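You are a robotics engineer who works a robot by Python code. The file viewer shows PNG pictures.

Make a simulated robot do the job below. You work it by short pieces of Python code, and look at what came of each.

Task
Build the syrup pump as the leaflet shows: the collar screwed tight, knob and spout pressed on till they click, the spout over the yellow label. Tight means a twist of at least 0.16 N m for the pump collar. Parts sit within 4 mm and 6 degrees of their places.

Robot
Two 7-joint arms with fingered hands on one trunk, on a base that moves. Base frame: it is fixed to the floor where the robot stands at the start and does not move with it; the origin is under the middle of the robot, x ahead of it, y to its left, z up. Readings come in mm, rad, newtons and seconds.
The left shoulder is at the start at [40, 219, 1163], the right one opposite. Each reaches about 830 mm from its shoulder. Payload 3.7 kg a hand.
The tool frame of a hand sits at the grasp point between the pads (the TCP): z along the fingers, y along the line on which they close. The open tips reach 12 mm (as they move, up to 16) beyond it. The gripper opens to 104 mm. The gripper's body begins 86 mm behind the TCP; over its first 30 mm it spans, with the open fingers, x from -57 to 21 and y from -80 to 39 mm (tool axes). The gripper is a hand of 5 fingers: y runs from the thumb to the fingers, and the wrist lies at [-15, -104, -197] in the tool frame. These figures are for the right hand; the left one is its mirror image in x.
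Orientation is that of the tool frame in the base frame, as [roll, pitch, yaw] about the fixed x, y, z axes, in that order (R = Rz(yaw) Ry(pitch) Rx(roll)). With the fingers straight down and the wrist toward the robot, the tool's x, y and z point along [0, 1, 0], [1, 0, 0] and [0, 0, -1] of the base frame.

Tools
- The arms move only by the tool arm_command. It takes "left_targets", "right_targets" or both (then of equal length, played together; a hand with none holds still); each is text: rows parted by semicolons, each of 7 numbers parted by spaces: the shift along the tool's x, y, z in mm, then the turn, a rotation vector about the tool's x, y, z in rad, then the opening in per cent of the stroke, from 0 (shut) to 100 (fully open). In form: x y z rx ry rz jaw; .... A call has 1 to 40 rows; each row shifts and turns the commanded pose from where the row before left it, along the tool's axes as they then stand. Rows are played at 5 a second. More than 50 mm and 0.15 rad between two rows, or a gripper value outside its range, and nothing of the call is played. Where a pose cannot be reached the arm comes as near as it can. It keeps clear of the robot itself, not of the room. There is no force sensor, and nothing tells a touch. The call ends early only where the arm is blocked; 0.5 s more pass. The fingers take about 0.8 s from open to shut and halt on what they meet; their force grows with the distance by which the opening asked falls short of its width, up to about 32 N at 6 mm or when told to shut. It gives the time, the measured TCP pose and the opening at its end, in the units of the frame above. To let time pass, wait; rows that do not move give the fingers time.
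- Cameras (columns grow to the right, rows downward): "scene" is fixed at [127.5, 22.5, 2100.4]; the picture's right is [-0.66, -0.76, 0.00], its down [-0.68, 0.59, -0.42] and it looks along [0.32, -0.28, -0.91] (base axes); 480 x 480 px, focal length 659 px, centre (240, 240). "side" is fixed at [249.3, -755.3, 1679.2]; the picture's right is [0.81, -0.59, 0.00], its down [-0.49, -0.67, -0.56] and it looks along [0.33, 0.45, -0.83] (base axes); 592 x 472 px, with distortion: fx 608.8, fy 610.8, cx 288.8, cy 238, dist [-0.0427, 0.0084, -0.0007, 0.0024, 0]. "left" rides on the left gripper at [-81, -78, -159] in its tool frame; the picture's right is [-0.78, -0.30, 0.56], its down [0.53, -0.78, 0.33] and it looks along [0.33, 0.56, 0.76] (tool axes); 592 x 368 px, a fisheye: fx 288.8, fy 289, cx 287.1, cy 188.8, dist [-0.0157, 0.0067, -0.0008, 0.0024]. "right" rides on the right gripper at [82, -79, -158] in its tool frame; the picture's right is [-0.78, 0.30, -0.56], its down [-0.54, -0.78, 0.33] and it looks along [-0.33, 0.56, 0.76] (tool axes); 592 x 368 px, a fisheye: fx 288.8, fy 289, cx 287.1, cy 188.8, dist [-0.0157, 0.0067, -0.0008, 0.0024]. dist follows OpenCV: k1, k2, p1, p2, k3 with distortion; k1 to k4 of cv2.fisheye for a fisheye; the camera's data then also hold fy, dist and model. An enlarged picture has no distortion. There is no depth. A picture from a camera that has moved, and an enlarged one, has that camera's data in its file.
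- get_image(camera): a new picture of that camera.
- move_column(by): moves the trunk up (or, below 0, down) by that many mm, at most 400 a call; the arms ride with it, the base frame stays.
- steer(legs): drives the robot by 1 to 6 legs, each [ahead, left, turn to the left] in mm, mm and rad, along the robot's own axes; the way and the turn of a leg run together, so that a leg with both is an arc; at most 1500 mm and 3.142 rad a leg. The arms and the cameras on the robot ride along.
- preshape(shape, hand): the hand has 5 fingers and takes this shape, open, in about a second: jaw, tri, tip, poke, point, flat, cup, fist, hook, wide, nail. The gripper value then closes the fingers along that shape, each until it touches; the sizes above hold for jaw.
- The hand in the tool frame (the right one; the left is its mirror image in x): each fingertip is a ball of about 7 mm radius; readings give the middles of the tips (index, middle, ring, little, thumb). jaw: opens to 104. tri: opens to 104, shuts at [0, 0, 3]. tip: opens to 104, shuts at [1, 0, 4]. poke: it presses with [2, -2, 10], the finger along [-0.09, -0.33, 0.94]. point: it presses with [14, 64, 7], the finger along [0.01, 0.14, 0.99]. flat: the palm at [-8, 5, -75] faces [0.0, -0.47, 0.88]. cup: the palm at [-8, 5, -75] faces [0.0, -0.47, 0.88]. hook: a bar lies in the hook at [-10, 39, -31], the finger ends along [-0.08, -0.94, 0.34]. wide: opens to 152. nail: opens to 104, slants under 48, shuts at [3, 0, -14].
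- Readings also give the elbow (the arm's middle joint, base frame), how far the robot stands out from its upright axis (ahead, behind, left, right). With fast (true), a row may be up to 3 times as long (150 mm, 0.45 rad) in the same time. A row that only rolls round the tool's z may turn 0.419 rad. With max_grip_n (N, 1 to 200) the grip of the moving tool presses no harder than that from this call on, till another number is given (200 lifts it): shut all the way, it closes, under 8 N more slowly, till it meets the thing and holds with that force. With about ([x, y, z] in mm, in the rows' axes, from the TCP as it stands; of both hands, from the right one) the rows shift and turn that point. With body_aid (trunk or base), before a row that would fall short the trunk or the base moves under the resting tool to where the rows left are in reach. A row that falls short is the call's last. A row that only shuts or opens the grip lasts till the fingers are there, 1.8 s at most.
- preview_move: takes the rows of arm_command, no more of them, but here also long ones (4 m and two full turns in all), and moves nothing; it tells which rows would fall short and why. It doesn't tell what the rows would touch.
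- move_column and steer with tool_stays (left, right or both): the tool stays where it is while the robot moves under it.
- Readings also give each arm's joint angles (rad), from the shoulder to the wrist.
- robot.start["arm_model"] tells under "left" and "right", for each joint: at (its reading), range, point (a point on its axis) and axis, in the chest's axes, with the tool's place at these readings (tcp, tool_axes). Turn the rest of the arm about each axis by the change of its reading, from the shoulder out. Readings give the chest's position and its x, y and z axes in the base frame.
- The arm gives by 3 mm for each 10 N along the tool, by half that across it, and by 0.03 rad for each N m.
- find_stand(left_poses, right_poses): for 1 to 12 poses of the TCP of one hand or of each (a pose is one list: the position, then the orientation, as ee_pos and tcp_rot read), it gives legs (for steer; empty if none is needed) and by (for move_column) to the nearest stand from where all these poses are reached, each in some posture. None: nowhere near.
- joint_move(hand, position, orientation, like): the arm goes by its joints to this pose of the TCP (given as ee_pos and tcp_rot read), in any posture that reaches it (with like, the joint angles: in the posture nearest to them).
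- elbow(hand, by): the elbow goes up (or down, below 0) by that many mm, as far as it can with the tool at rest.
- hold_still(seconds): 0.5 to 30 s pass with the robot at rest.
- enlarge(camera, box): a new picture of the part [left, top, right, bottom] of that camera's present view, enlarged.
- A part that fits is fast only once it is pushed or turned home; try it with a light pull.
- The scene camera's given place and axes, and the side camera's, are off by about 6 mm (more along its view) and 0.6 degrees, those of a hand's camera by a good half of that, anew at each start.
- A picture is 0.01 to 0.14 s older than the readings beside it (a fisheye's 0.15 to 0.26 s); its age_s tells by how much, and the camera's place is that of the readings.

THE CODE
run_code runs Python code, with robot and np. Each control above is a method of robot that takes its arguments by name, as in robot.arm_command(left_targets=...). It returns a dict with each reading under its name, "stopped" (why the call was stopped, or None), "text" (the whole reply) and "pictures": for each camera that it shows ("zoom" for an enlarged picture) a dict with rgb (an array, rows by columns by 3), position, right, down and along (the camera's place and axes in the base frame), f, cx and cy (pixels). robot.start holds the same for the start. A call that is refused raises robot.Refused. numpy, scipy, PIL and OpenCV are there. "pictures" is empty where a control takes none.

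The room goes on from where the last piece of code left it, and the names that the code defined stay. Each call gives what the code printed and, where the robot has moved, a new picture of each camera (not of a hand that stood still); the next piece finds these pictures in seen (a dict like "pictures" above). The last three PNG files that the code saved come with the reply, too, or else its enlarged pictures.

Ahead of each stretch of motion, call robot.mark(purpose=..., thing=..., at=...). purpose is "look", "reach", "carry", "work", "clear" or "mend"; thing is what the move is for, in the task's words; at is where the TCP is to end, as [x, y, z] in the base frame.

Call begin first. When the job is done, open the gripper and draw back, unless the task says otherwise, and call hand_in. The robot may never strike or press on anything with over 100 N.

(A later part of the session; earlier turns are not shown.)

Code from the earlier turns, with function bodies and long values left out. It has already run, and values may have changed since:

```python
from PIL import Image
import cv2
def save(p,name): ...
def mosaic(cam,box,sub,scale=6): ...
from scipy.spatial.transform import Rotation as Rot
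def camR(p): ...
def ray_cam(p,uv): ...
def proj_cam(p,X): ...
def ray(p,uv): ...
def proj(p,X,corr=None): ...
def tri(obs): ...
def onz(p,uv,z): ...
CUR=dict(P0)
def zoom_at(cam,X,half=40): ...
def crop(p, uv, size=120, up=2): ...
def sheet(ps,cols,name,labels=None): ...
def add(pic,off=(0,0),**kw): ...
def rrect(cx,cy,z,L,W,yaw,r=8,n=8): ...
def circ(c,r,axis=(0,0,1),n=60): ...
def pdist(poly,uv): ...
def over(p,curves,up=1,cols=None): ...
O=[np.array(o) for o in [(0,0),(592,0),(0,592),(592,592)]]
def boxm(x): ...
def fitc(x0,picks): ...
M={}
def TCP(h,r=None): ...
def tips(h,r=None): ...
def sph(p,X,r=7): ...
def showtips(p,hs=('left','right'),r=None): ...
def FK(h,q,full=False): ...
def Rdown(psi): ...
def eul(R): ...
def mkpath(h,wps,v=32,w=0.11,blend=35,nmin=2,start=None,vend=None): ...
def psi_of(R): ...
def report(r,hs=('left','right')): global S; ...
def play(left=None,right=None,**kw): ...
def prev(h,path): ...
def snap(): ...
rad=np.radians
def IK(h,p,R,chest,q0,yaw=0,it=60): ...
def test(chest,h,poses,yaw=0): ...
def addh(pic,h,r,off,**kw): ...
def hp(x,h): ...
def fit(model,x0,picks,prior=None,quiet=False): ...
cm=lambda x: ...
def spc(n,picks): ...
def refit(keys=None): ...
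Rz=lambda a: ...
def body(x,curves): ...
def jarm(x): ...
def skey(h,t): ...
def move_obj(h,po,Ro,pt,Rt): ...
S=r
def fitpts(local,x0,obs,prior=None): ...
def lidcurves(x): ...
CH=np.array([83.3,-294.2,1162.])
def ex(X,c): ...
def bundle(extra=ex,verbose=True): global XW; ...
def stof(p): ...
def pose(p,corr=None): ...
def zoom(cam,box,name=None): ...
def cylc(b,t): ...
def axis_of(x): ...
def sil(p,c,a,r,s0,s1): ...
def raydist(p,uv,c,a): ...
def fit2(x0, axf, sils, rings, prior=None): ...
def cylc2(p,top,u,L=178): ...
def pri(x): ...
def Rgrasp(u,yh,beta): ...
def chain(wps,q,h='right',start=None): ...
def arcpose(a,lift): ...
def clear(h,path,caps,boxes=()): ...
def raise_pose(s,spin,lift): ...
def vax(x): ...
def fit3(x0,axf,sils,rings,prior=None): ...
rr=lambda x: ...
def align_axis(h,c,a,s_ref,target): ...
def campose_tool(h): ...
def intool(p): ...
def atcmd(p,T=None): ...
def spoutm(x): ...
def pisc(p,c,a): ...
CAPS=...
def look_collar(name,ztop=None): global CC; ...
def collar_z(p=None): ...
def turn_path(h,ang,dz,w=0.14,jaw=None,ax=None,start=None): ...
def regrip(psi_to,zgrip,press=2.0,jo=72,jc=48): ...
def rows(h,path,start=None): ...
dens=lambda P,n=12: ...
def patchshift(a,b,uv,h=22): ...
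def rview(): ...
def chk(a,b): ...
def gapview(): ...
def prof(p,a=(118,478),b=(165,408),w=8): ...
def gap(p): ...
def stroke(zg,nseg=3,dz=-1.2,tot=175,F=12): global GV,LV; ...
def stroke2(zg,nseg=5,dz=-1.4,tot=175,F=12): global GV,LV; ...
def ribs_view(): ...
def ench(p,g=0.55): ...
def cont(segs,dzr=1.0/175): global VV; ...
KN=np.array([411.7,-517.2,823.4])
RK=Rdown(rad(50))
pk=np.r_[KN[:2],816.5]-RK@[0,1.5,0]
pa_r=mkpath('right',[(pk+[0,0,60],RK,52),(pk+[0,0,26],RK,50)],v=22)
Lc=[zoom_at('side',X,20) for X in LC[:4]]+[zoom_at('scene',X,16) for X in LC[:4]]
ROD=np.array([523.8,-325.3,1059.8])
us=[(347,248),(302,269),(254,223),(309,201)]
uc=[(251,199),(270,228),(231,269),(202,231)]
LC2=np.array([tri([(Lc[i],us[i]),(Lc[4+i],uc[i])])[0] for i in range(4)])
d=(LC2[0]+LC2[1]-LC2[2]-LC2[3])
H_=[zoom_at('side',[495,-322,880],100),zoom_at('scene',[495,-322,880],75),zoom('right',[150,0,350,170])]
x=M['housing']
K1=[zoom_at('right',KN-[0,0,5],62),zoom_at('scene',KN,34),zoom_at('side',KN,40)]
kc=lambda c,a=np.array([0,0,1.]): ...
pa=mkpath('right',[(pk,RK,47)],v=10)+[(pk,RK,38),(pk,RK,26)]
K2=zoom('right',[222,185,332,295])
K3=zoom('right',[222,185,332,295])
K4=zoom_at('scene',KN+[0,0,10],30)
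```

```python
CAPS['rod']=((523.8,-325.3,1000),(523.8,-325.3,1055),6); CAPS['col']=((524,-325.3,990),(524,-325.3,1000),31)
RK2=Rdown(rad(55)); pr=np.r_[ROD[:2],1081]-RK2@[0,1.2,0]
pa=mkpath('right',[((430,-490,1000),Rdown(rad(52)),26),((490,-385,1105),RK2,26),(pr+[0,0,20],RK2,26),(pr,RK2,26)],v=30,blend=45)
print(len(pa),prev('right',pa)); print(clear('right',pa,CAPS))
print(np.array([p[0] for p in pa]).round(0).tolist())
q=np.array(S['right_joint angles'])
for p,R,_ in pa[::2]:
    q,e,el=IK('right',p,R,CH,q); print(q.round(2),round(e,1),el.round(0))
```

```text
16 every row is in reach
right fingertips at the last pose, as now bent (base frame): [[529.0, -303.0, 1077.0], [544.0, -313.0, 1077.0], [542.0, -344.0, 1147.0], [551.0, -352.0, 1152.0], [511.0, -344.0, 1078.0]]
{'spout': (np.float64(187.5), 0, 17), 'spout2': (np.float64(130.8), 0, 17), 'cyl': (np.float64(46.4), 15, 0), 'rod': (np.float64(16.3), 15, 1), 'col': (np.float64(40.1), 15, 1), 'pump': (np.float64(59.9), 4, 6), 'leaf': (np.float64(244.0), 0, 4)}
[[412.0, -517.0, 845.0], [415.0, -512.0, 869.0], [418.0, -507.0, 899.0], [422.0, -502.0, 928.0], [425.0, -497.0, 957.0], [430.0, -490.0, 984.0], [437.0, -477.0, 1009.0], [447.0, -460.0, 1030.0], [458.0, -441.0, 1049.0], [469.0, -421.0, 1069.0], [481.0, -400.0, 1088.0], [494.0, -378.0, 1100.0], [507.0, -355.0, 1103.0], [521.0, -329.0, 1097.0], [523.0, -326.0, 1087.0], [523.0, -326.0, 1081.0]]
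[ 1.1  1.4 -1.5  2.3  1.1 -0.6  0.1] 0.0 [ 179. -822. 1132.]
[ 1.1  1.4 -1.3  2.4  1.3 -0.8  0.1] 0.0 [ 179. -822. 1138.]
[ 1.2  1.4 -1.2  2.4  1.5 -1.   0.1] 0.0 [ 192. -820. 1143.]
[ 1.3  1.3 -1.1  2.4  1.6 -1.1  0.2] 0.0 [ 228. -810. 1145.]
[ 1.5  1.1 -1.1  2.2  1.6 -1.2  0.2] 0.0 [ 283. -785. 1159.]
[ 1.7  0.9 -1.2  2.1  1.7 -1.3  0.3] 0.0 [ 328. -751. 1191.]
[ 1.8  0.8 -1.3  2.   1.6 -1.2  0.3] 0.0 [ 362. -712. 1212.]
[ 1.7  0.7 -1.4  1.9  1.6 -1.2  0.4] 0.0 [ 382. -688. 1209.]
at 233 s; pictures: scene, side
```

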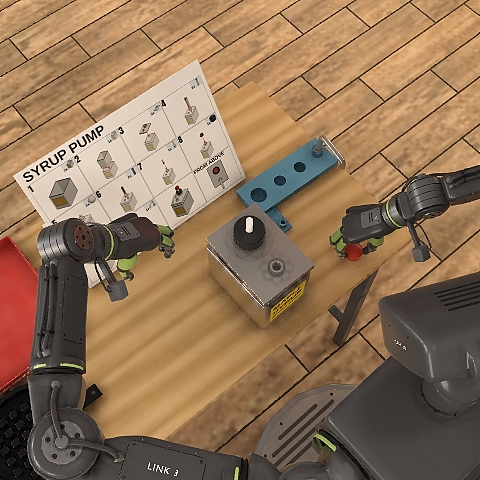

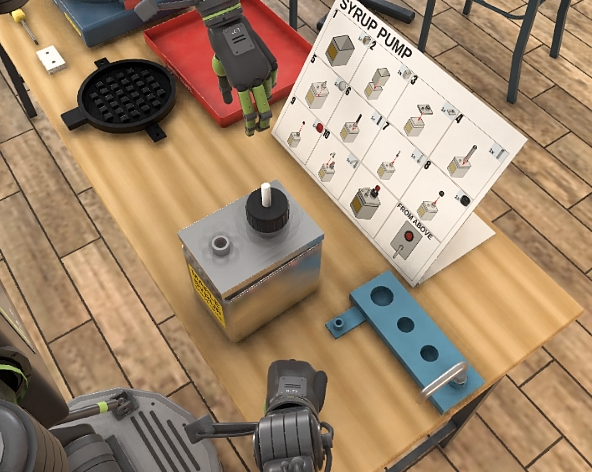

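```python
play(right=pa)
snap()
def kviews():
    return [zoom('right',[212,185,332,305]),zoom_at('scene',ROD+[0,0,5],26),zoom('left',[215,0,305,75]),zoom_at('side',ROD+[0,0,5],32)]
K5=kviews(); sheet(K5,2,'a3.png')
```

```text
right t=236.5 p=[ 525.1 -325.1 1080.9] psi=54.6 err=[ 2.   1.2 -0.1] rerr(deg)=[0.22, 0.05, -0.39] grip=31.0 q=[2.0, 0.67, -1.71, 1.94, 1.71, -0.96, 0.37] elbow=[359.2, -691.8, 1272.6]
at 237 s; pictures: scene, right, side, a3.png
```

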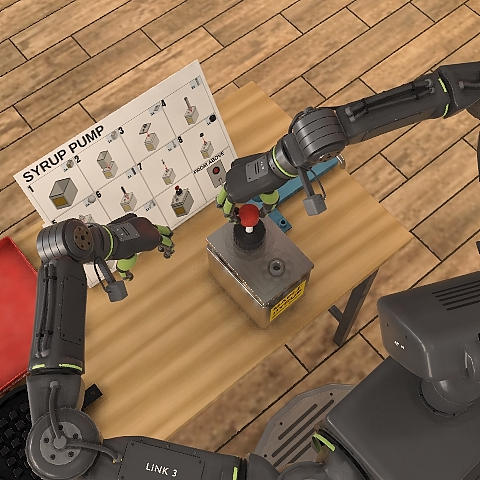

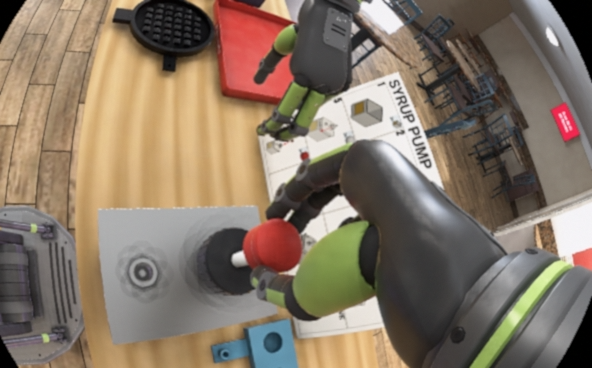

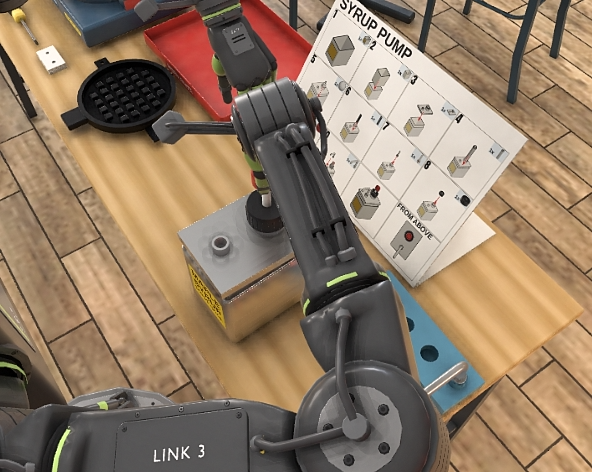

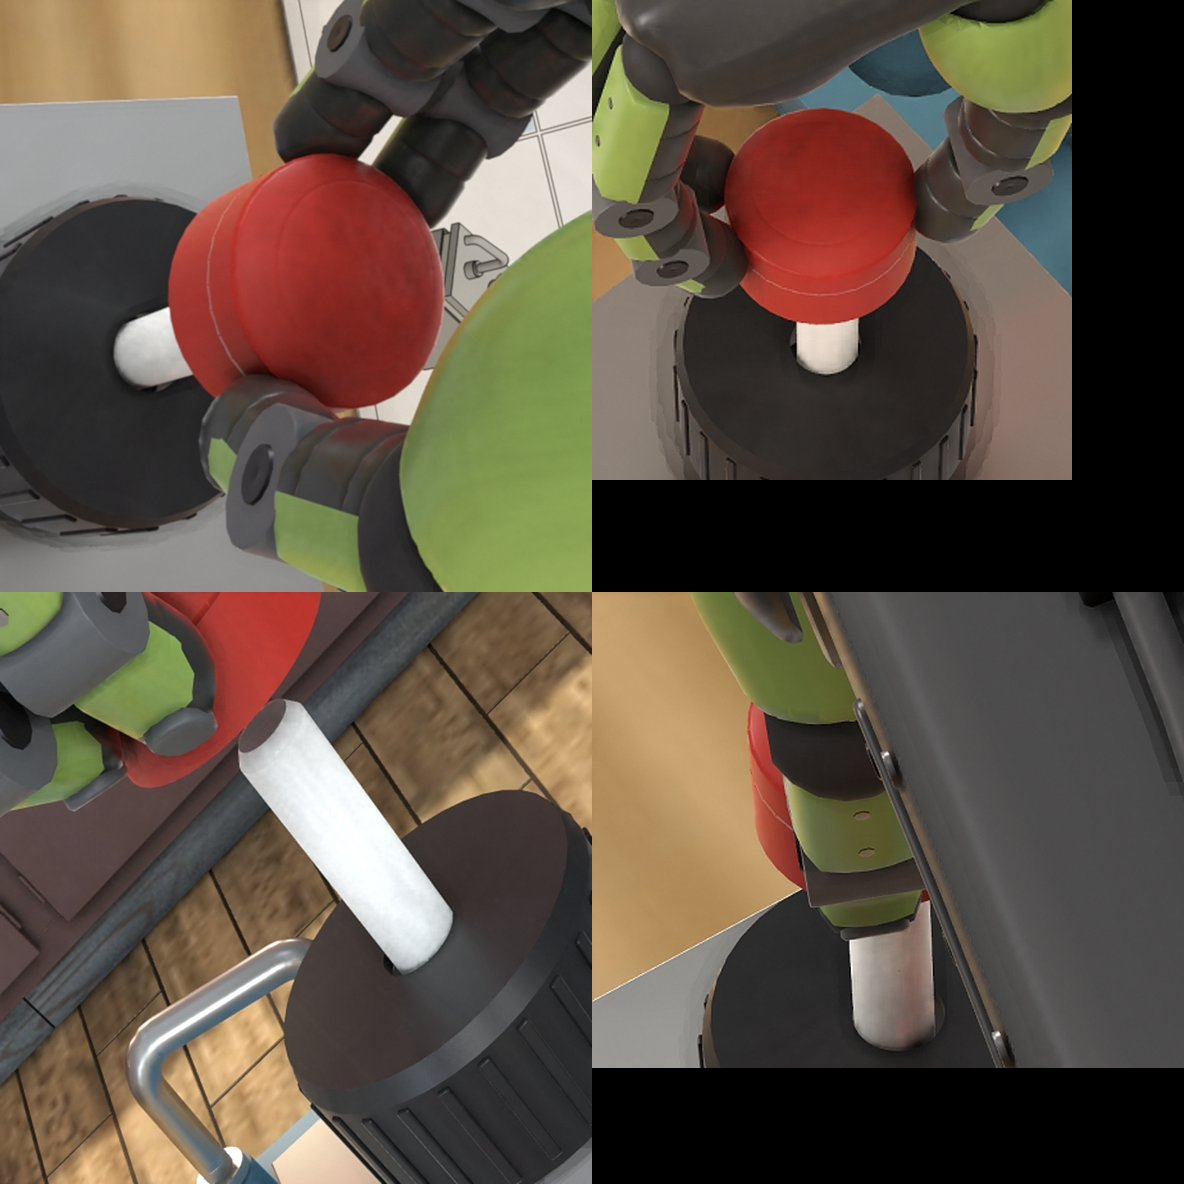

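```python
def shift_fix(p,X,uv):
    """rotate camera pose slightly so that X projects on uv"""
    o,R=pose(p); _,d=ray(p,uv); e=(np.array(X)-o); e/=np.linalg.norm(e); ax=np.cross(d,e); Q=Rot.from_rotvec(ax).as_matrix(); q=dict(p); q['fix']=(o,Q@R); return q
Kl=shift_fix(K5[2],ROD,(264,133)); LPARK=Kl['fix']
def km(x):
    a=np.array([x[3],x[4],1.]); a/=np.linalg.norm(a); c=x[:3]
    return [circ(c,18,a),circ(c+a*x[5],18,a),circ(c+a*x[6],x[7],a)]
pk_=[(K5[1],0,[(745,290),(770,311),(800,321),(825,323),(860,317),(890,299),(910,268)],O[1]),
     (K5[1],1,[(765,274),(823,295),(880,279)],O[1]),
     (K5[1],2,[(822,109),(770,122),(880,128),(727,185),(917,185)],O[1]),
     (Kl,0,[(318,620),(305,652),(287,683),(230,745),(200,770),(160,786),(135,784)],O[2]),
     (K5[3],0,[(762,845),(780,872),(800,888)],O[3]),(K5[3],1,[(760,795),(775,820)],O[3]),(K5[3],2,[(749,725),(753,708)],O[3])]
xk=fit(km,np.array([524,-325,1068,0,0,11,19,18.]),pk_,prior=lambda x:[x[3]*60,x[4]*60,(x[7]-18)*2])
COLT=np.array([524.2,-325.0,1021.5])
cvs=km(xk)+[circ(ROD,4.6),circ(np.r_[ROD[:2],COLT[2]],5.8),circ(COLT,28.4),np.array([ROD,ROD+[0,0,8]]),circ(xk[:3],6)]
sheet([over(p,cvs) for p in (K5[0],K5[1],Kl,K5[3])],2,'a4.png')
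```

```text
fit [524.142, -323.621, 1068.147, -0.005, -0.03, 11.513, 18.25, 17.897] res [ 0.3  0.8 -0.3 -0.5  0.5  0.9 -0.4 -3.  -0.1  0.2  0.6  0.9 -1.2  0.9 -1.3 -2.4 -0.5  1.1 -0.2  0.7 -1.9  1.8  0.2  1.5  1.6 -0.6  1.8  0.4 -0.8 -0.3 -1.8
 -0.2]
at 237 s; pictures: a4.png
```

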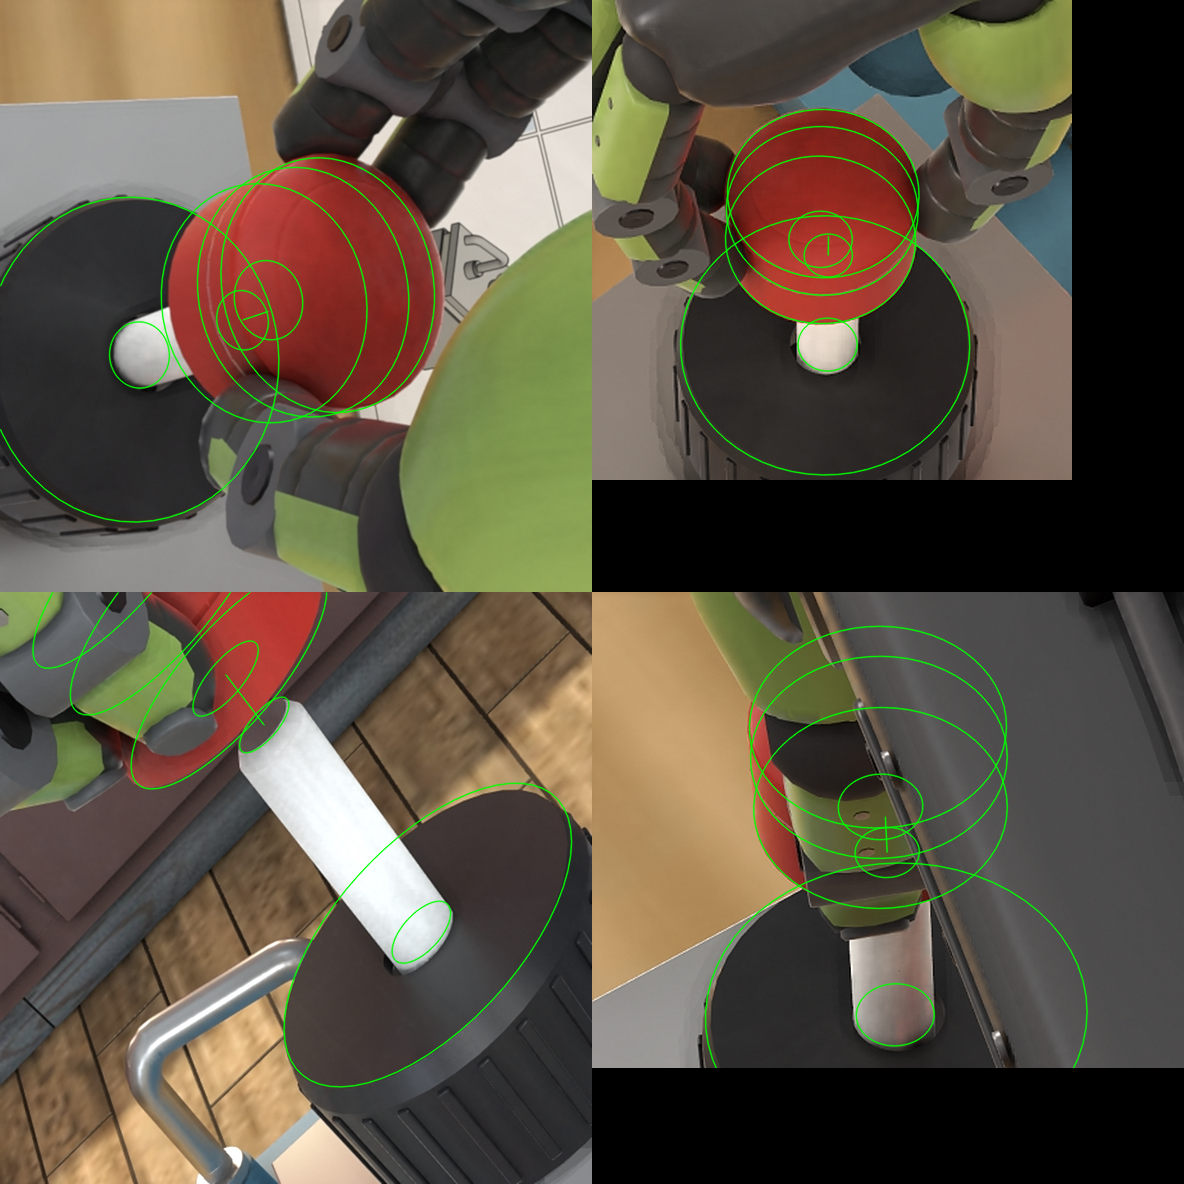

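```python
Rk=Rot.from_rotvec([-0.015,0,0]).as_matrix()
p1,R1=move_obj('right',xk[:3],np.eye(3),[523.6,-325.2,1062.5],Rk)
KOFF=p1[2]-1062.5; pK=p1.copy(); RKp=R1
def kz(z): return np.r_[pK[:2],z+KOFF]
pa=[(kz(1065)+[.1,.4,0],R1,26),(kz(1062.5),R1,26),(kz(1060),R1,26),(kz(1057),R1,26),(kz(1054.5),R1,26),(kz(1053),R1,26)]
play(right=pa)
K6=kviews(); c6=np.r_[523.6,-325.2,1053,0,-.01,xk[5:]]
sheet([over(p,km(c6)[:2]) for p in K6],2,'a5.png')
```

```text
right t=238.6 p=[ 522.6 -327.8 1067.5] psi=55.0 err=[ 0.  -0.1  1.6] rerr(deg)=[0.23, -0.05, -0.04] grip=31.0 q=[1.98, 0.67, -1.73, 1.96, 1.68, -0.95, 0.37] elbow=[362.5, -692.0, 1265.0]
at 239 s; pictures: scene, right, side, a5.png
```

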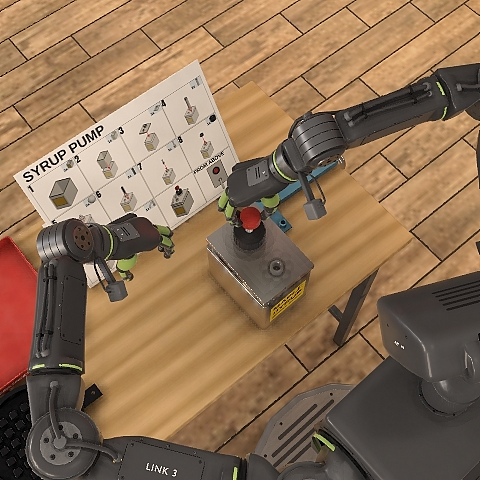

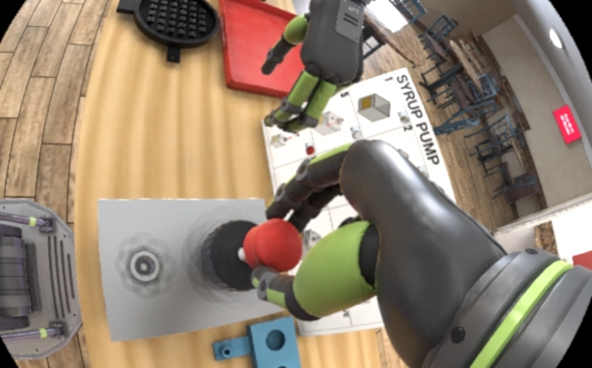

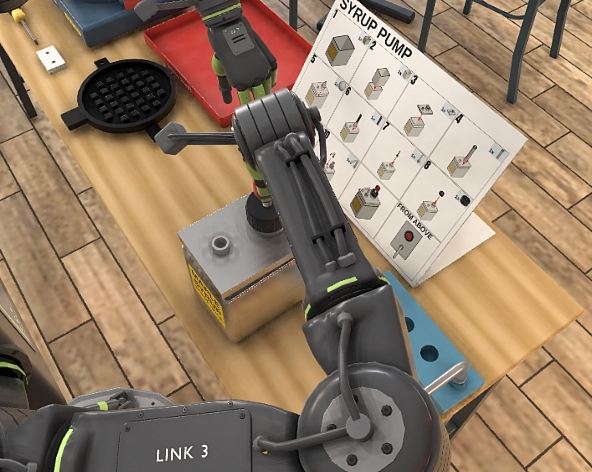

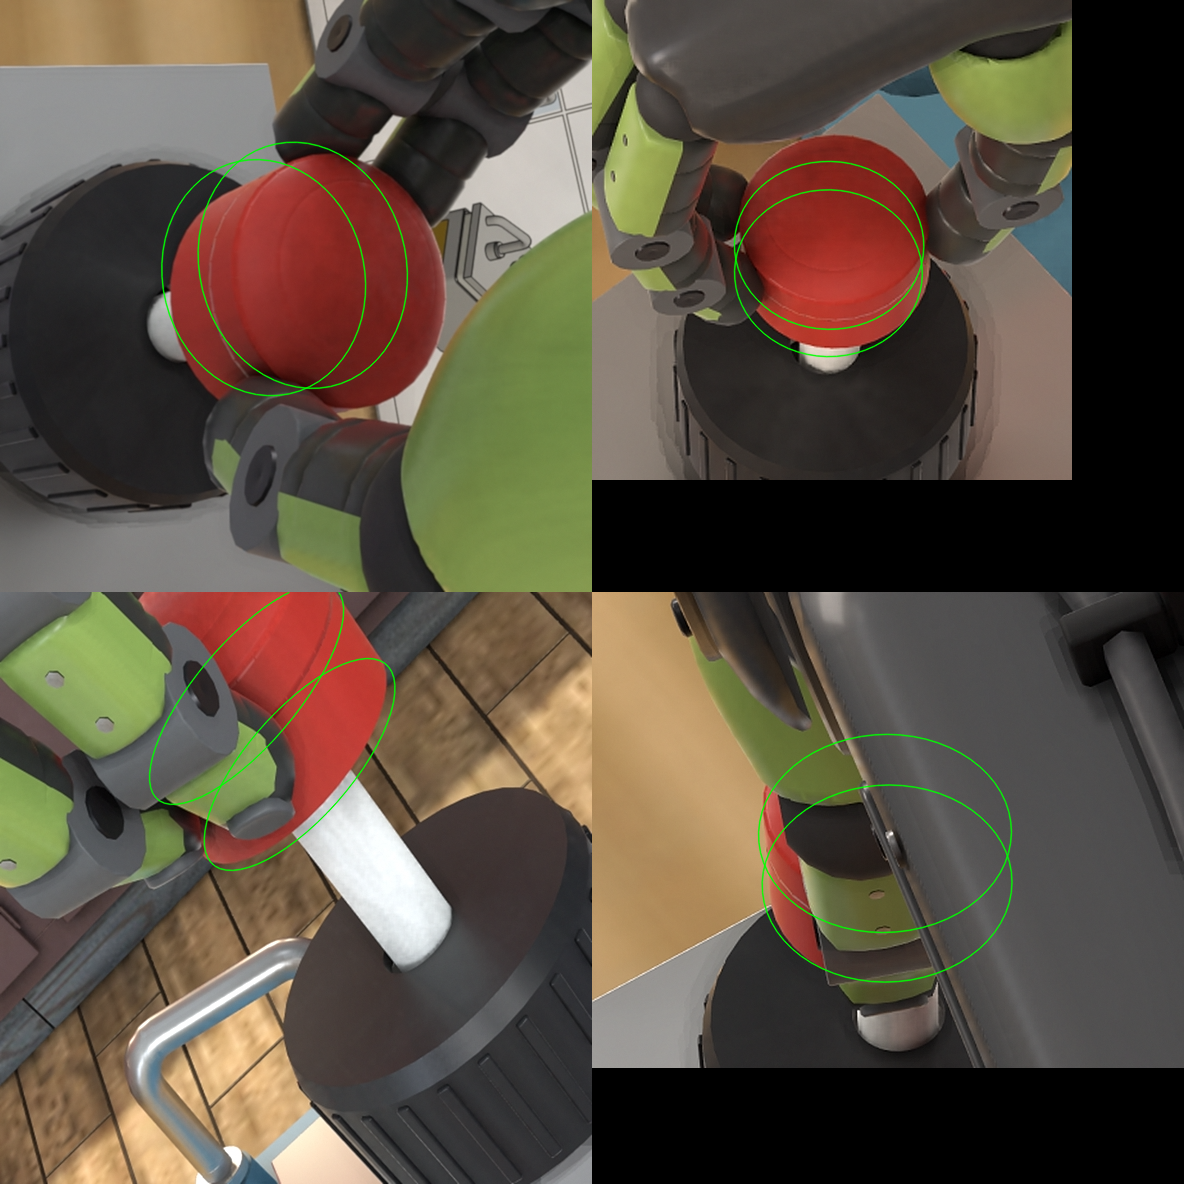

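```python
def rodstrip(p,c0,c1,z0=1020,z1=1062,up=14):
    # unwarp the rod's near face into a strip (rows = height)
    o,_=pose(p); out=[]
    zs=np.arange(z1,z0,-1/up); th=np.linspace(-1.2,1.2,110)
    C=np.array([np.interp(zs,[c0[2],c1[2]],[c0[k],c1[k]]) for k in range(2)]+[zs]).T
    a0=np.arctan2(o[1]-c0[1],o[0]-c0[0])
    X=C[:,None,:]+5.8*np.stack([np.cos(a0+th),np.sin(a0+th),0*th],1)[None]
    uv=(proj(p,X.reshape(-1,3))-.5).reshape(len(zs),len(th),2).astype(np.float32)
    im=cv2.remap(p['rgb'],uv[...,0],uv[...,1],cv2.INTER_LINEAR); g=im.astype(np.float32).mean(2)
    hp_=cv2.GaussianBlur(g,(0,0),2.5)-cv2.GaussianBlur(g,(0,0),sigmaX=3,sigmaY=40)
    return im,np.clip(128+hp_*14,0,255).astype(np.uint8)
ims=[]
for p,c0,c1 in ((K5[2],(523.7,-325.3,1020),ROD),(K6[2],(523.7,-325.5,1020),ROD+[0,-1.2,0])):
    q=dict(p); q['fix']=LPARK; a,b=rodstrip(q,np.array(c0),c1); ims+=[a,np.dstack([b]*3)]
Image.fromarray(np.hstack([ims[0],ims[2],ims[1],ims[3]])).resize((880,1176)).save('a6.png')
```

```text
at 239 s; pictures: a6.png
```

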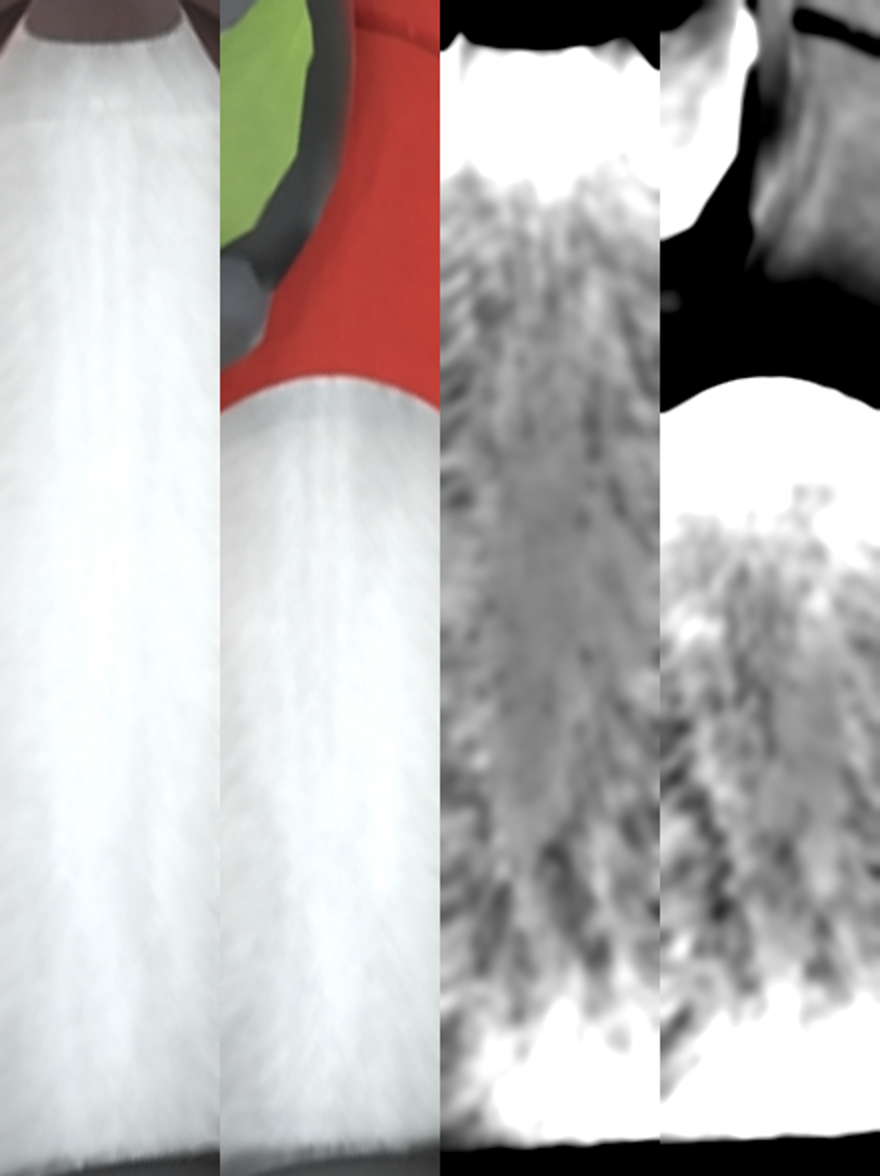

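```python
def redmask(p):
    r=p['rgb'].astype(float); return (r[...,0]-np.maximum(r[...,1],r[...,2]))/(r[...,0]+1)
def snapedge(p,curve,ctr,sel=None,rng=14,thr=0.45):
    """points where the red region ends, near the projected curve"""
    m=cv2.GaussianBlur(redmask(p).astype(np.float32),(0,0),1); uv=proj(p,curve); c=proj(p,ctr); out=[]
    for i in range(1,len(uv)-1):
        t=uv[i+1]-uv[i-1]; n=np.array([t[1],-t[0]]); n/=np.linalg.norm(n); n*=np.sign(n@(uv[i]-c))
        s=np.arange(-rng,rng,.25); P=uv[i]+s[:,None]*n-.5
        if P.min()<1 or P[:,0].max()>m.shape[1]-2 or P[:,1].max()>m.shape[0]-2: continue
        v=cv2.remap(m,P[:,0].astype(np.float32)[None],P[:,1].astype(np.float32)[None],cv2.INTER_LINEAR)[0]
        if v[:8].min()>.55 and v[-8:].max()<.4:
            mid=(v[:8].mean()+v[-8:].mean())/2; j=np.argmax(v<mid); out.append(uv[i]+s[j]*n)
    return out
def fitknob(views,x0,it=2,rng=14):
    x=np.array(x0,float)
    for k in range(it):
        pk=[]
        for p in views:
            cs=km(x); o,_=pose(p); d=(o-x[:3])[:2]; d/=np.linalg.norm(d)
            for ci,sg in ((0,1),(2,-1)):
                c=cs[ci]; ctr=c[:-1].mean(0); cc=np.roll(c[:-1],-int(np.argmin(sg*((c[:-1]-ctr)[:,:2]@d))),0); cc=cc[sg*((cc-ctr)[:,:2]@d)>2]
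                pts=snapedge(p,cc,ctr,rng=rng if k==0 else 8)
                if pts: pk.append((p,ci,pts,np.zeros(2)))
        y=fit(lambda y:km(np.r_[y,x[5:]]),x[:5],pk,prior=lambda y:[y[3]*100,y[4]*100],quiet=True); x[:5]=y
    print('knob',x[:5].round(3).tolist(),[(p['cam'],ci,len(u)) for p,ci,u,_ in pk]); return x
for p in (K6[2],K5[2]): p['fix']=LPARK
x5=fitknob(K5[1:],xk); x6=fitknob(K6[1:],np.r_[523.8,-326.5,1054,0,-.01,xk[5:]])
sheet([over(p,km(x6)+[circ(COLT,28.4)]) for p in K6],2,'a7.png')
```

```text
knob [523.586, -323.434, 1068.777, 0.028, -0.015] [('scene', 0, 20), ('scene', 2, 26), ('left', 0, 22), ('side', 0, 4)]
knob [523.704, -327.24, 1053.592, 0.014, 0.003] [('scene', 0, 19), ('scene', 2, 26), ('left', 0, 24), ('side', 0, 5)]
at 239 s; pictures: a7.png
```

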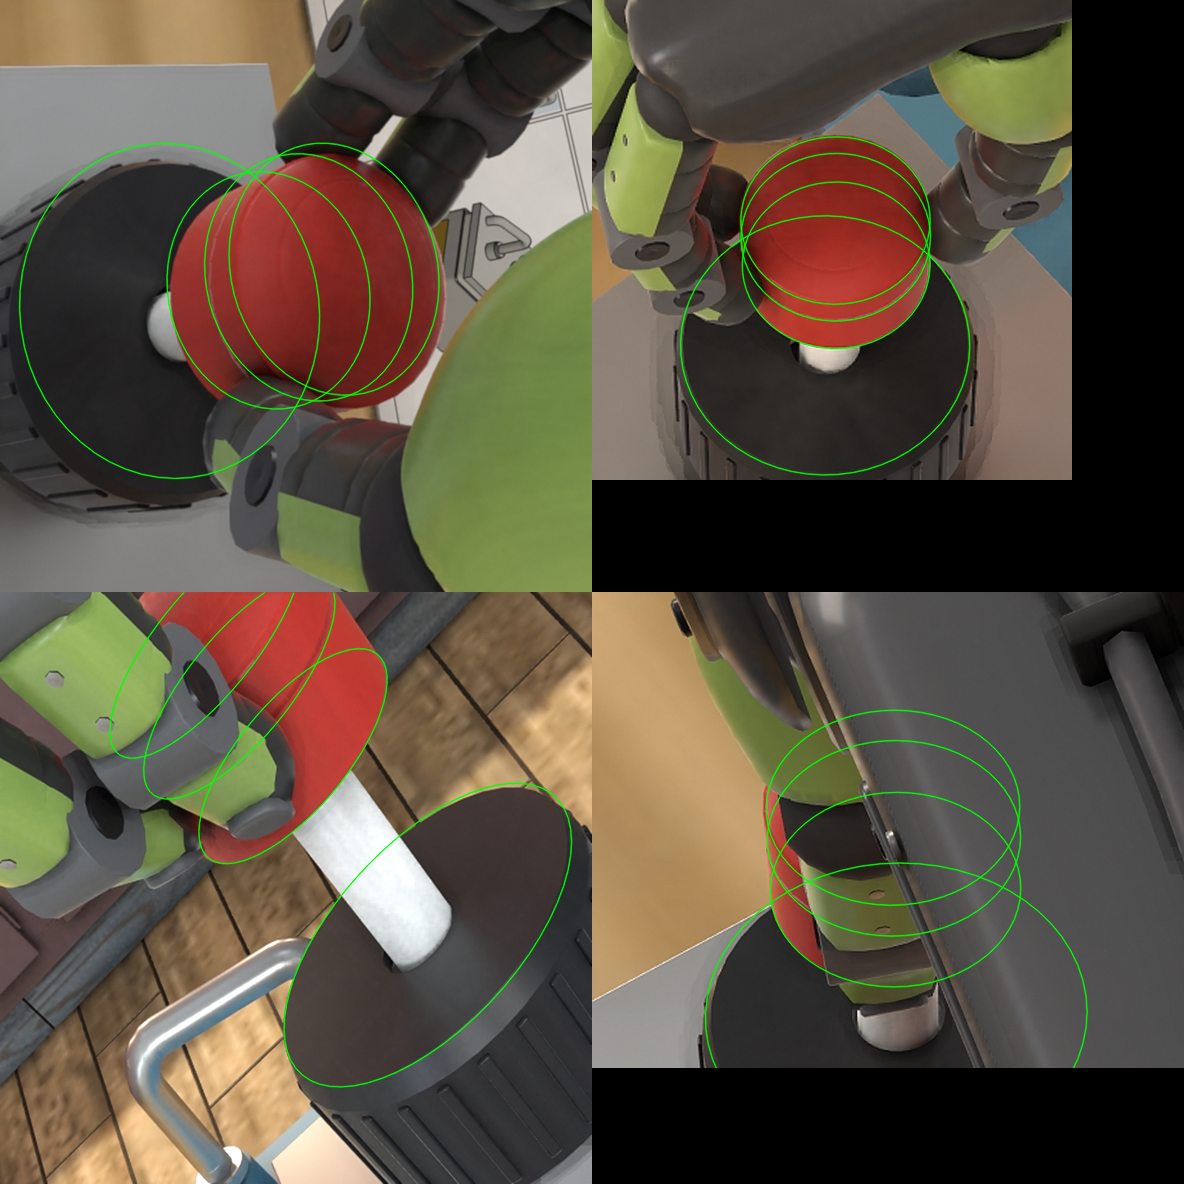

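```python
robot.mark(purpose='work',thing='knob',at=[523,-326,1042])
pK=pK+[0.4,1.7,0]
pa=[(kz(1052),RKp,23),(kz(1049),RKp,23),(kz(1045),RKp,23),(kz(1041),RKp,23),(kz(1038.5),RKp,23)]
play(right=pa,max_grip_n=22)
K7=kviews(); x7=fitknob(K7[1:],np.r_[524,-325.5,1039.5,0,0,xk[5:]])
sheet([over(p,km(x7)[:1]+[circ(COLT,28.4)]) for p in K7],2,'a8.png'); print(S['right_fingertips'])
```

```text
right t=239.8 p=[ 523.4 -324.9 1060.4] psi=55.0 err=[0.4 1.1 9. ] rerr(deg)=[0.57, -0.57, 0.02] grip=28.2 q=[1.96, 0.67, -1.73, 1.96, 1.64, -0.93, 0.39] elbow=[365.8, -693.0, 1261.6]
knob [518.23, -320.373, 1061.414, 0.004, 0.003] [('scene', 0, 19), ('scene', 2, 26)]
[[9.1, 20.8, 4.4], [-9.7, 20.5, 2.8], [-25.6, -5.0, -66.1], [-37.0, -4.0, -71.1], [0.7, -20.8, 2.0]]
at 240 s; pictures: scene, right, side, a8.png
```

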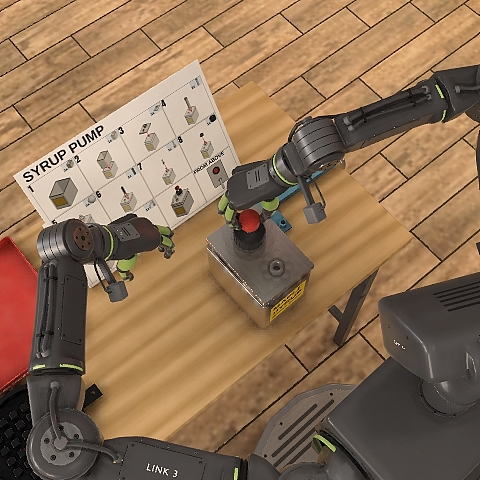

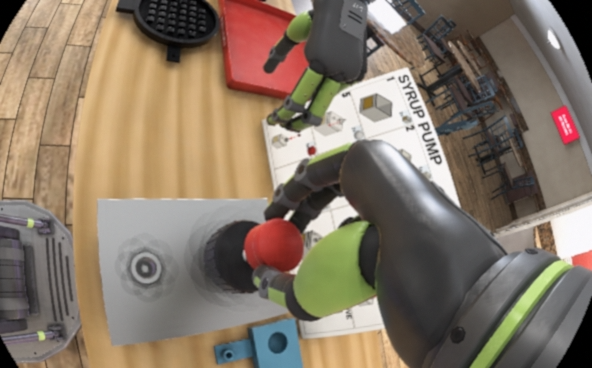

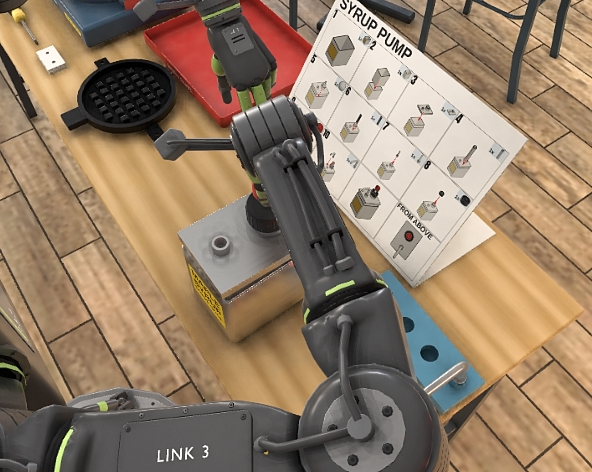

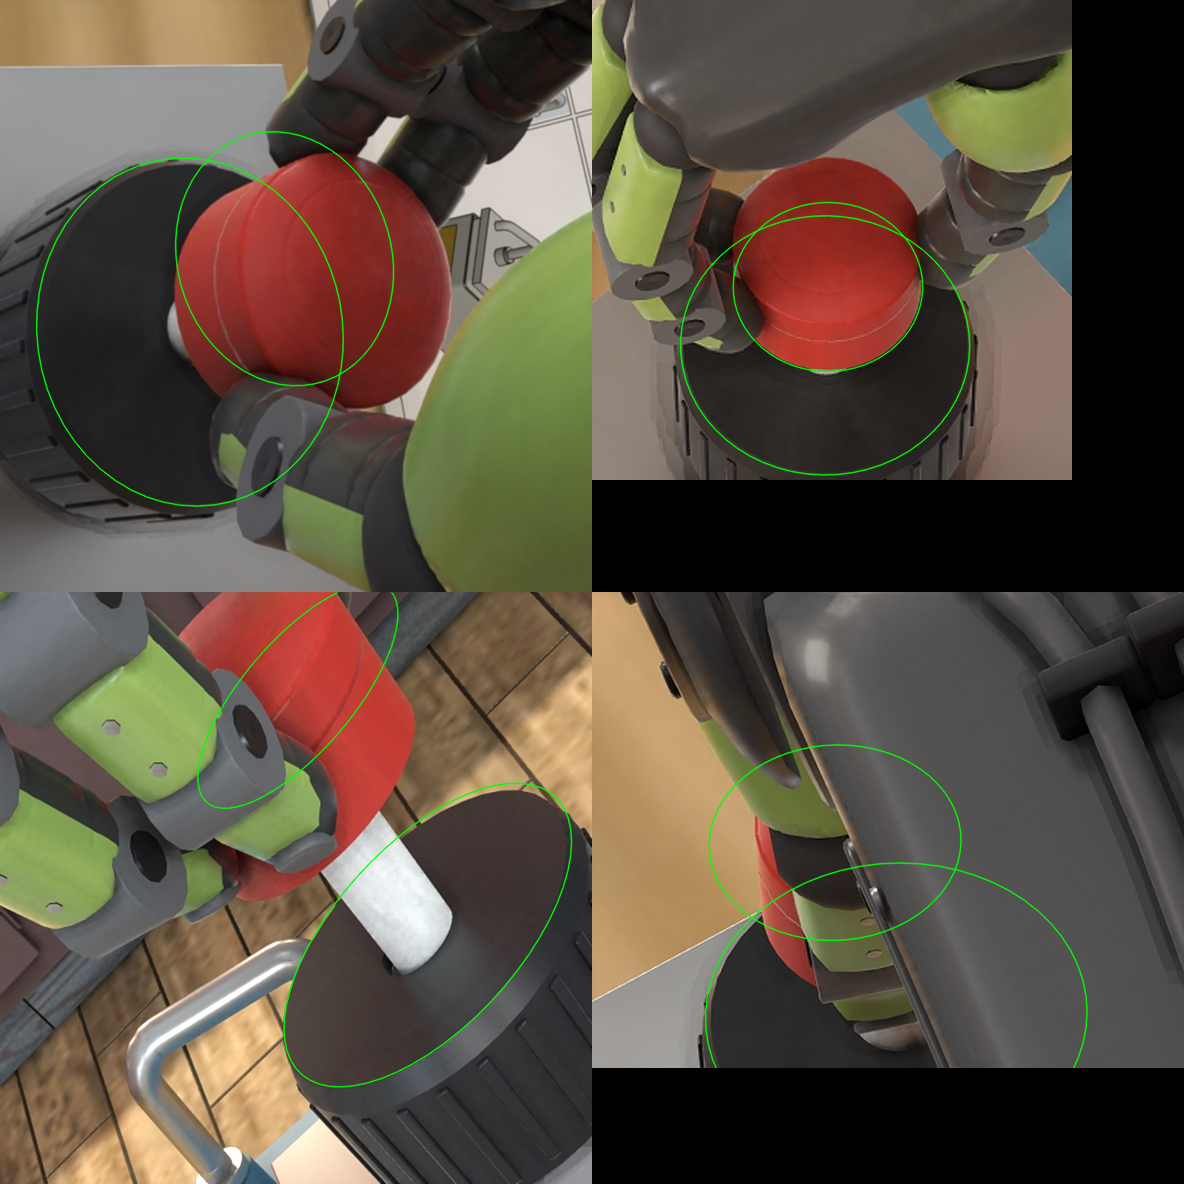

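```python
x7=fitknob(K7[1:],np.r_[523.5,-325,1047.5,0,0,xk[5:]])
sheet([over(p,km(x7)[:2]) for p in K7],2,'a8.png')
Lf=[zoom('side',[352,180,384,206]),zoom_at('scene',onz(CUR['scene'],(178,193),900),10),zoom('right',[296,226,322,252])]
sheet(Lf,3,'a9.png')
```

```text
knob [523.149, -325.018, 1047.826, 0.03, -0.002] [('scene', 0, 19), ('scene', 2, 26), ('left', 0, 21), ('side', 0, 5)]
at 240 s; pictures: a8.png, a9.png
```

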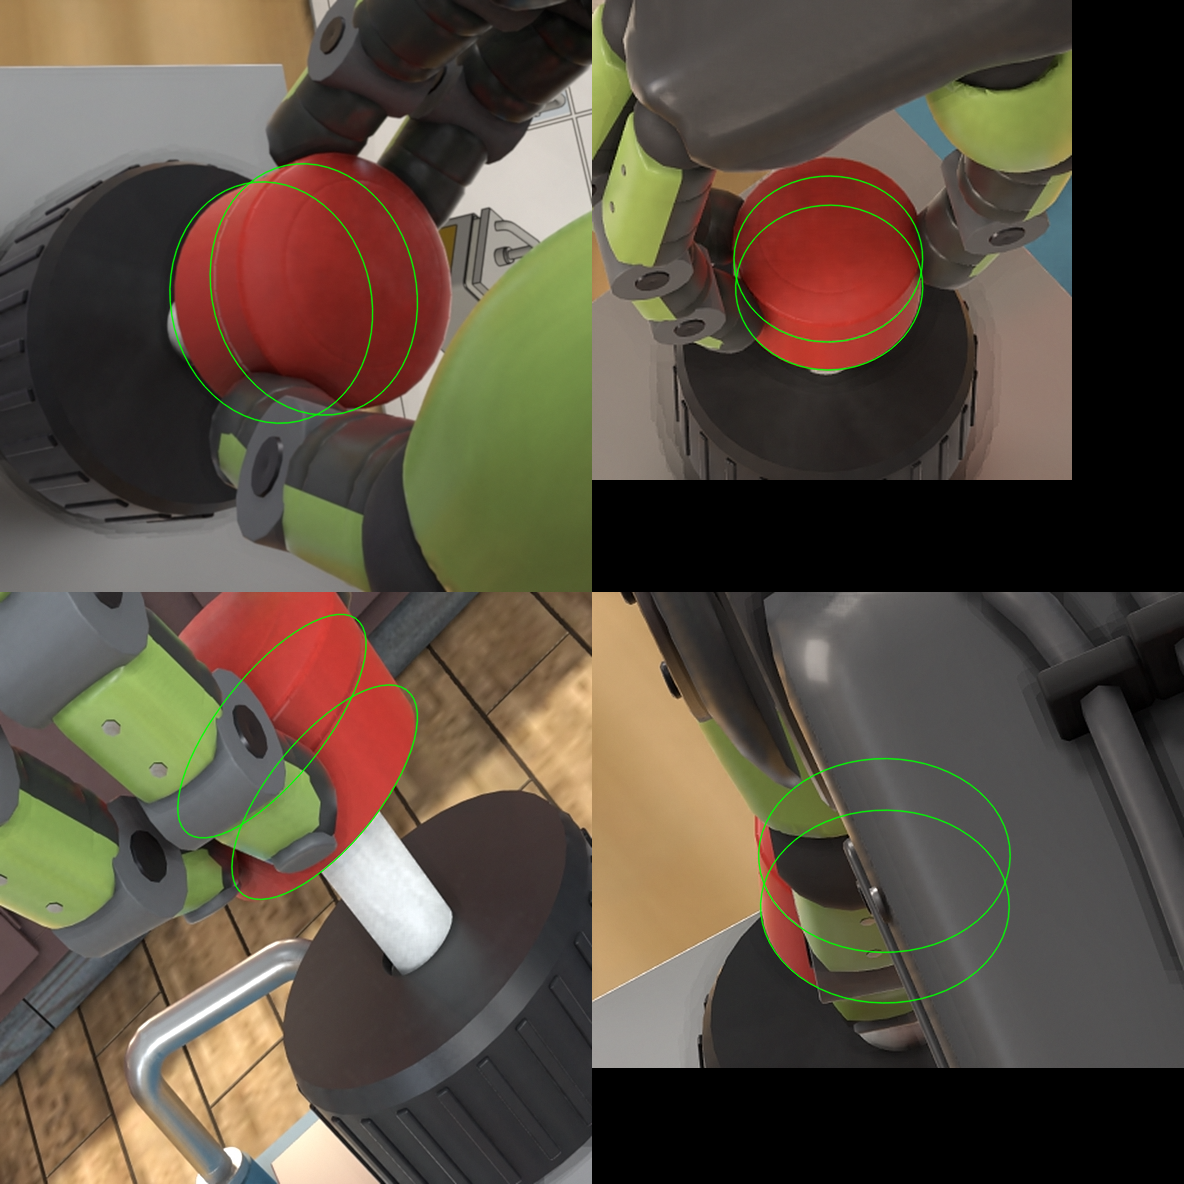

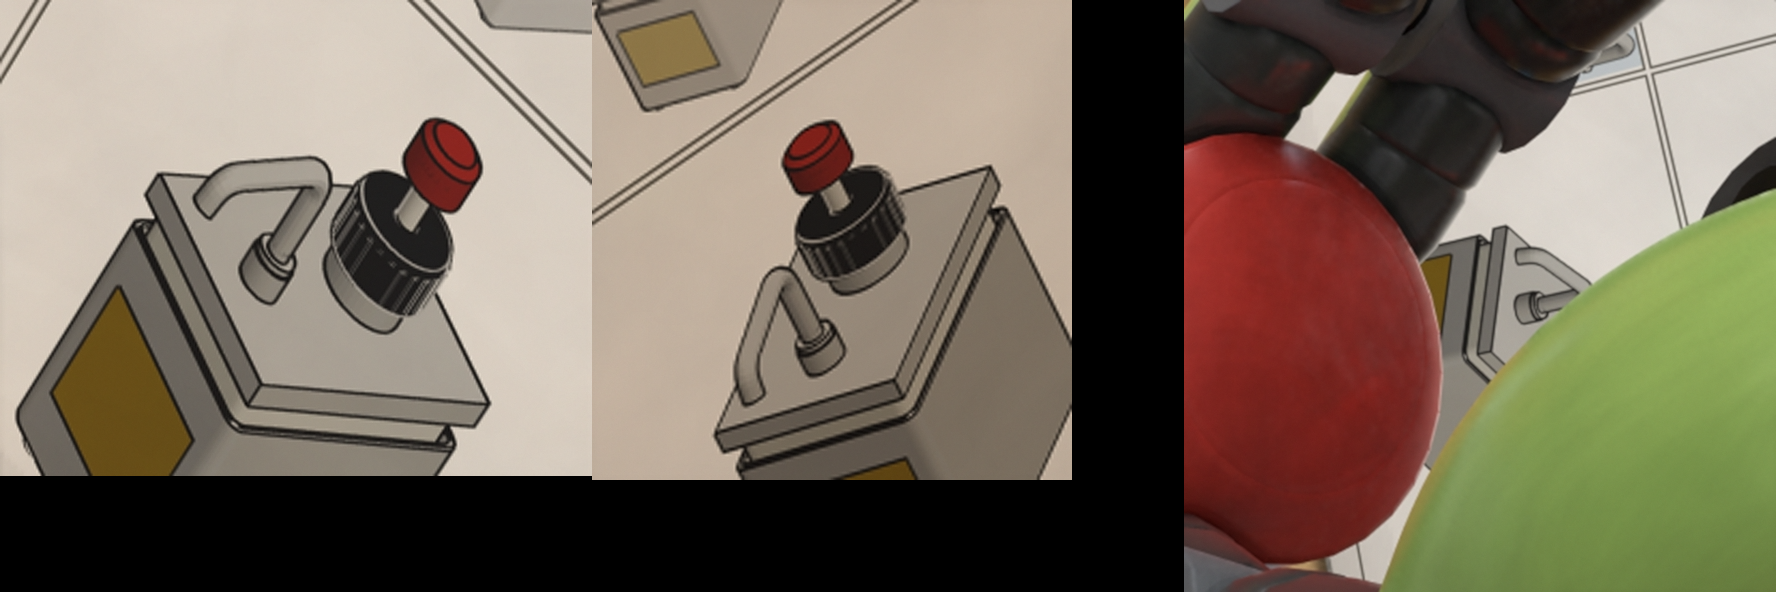

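```python
W0=[zoom('left',[225,0,455,200]),zoom_at('scene',[490,-323,990],62)]
pK=pK+[0.5,0,0]
pa=[(kz(z),RKp,23) for z in (1043,1049,1055,1060,1063,1064.8)]
play(right=pa)
K8=kviews(); W1=[zoom('left',[225,0,455,200]),zoom_at('scene',[490,-323,990],62)]
x8=fitknob(K8[1:],np.r_[524,-325,1064.5,0,0,xk[5:]])
sheet([over(p,km(x8)[:1]+[circ(COLT,28.4)]) for p in K8],2,'a8.png'); sheet(W0+W1,2,'a9.png')
```

```text
right t=241.5 p=[ 524.4 -326.2 1078.3] psi=55.0 err=[ 0.9 -0.2  0.6] rerr(deg)=[0.07, -0.07, -0.04] grip=27.6 q=[2.0, 0.67, -1.72, 1.94, 1.71, -0.96, 0.35] elbow=[363.7, -691.0, 1269.9]
knob [524.229, -326.491, 1064.121, 0.009, -0.005] [('scene', 0, 20), ('scene', 2, 25), ('left', 0, 24), ('side', 0, 6)]
at 241 s; pictures: scene, right, side, a8.png, a9.png
```

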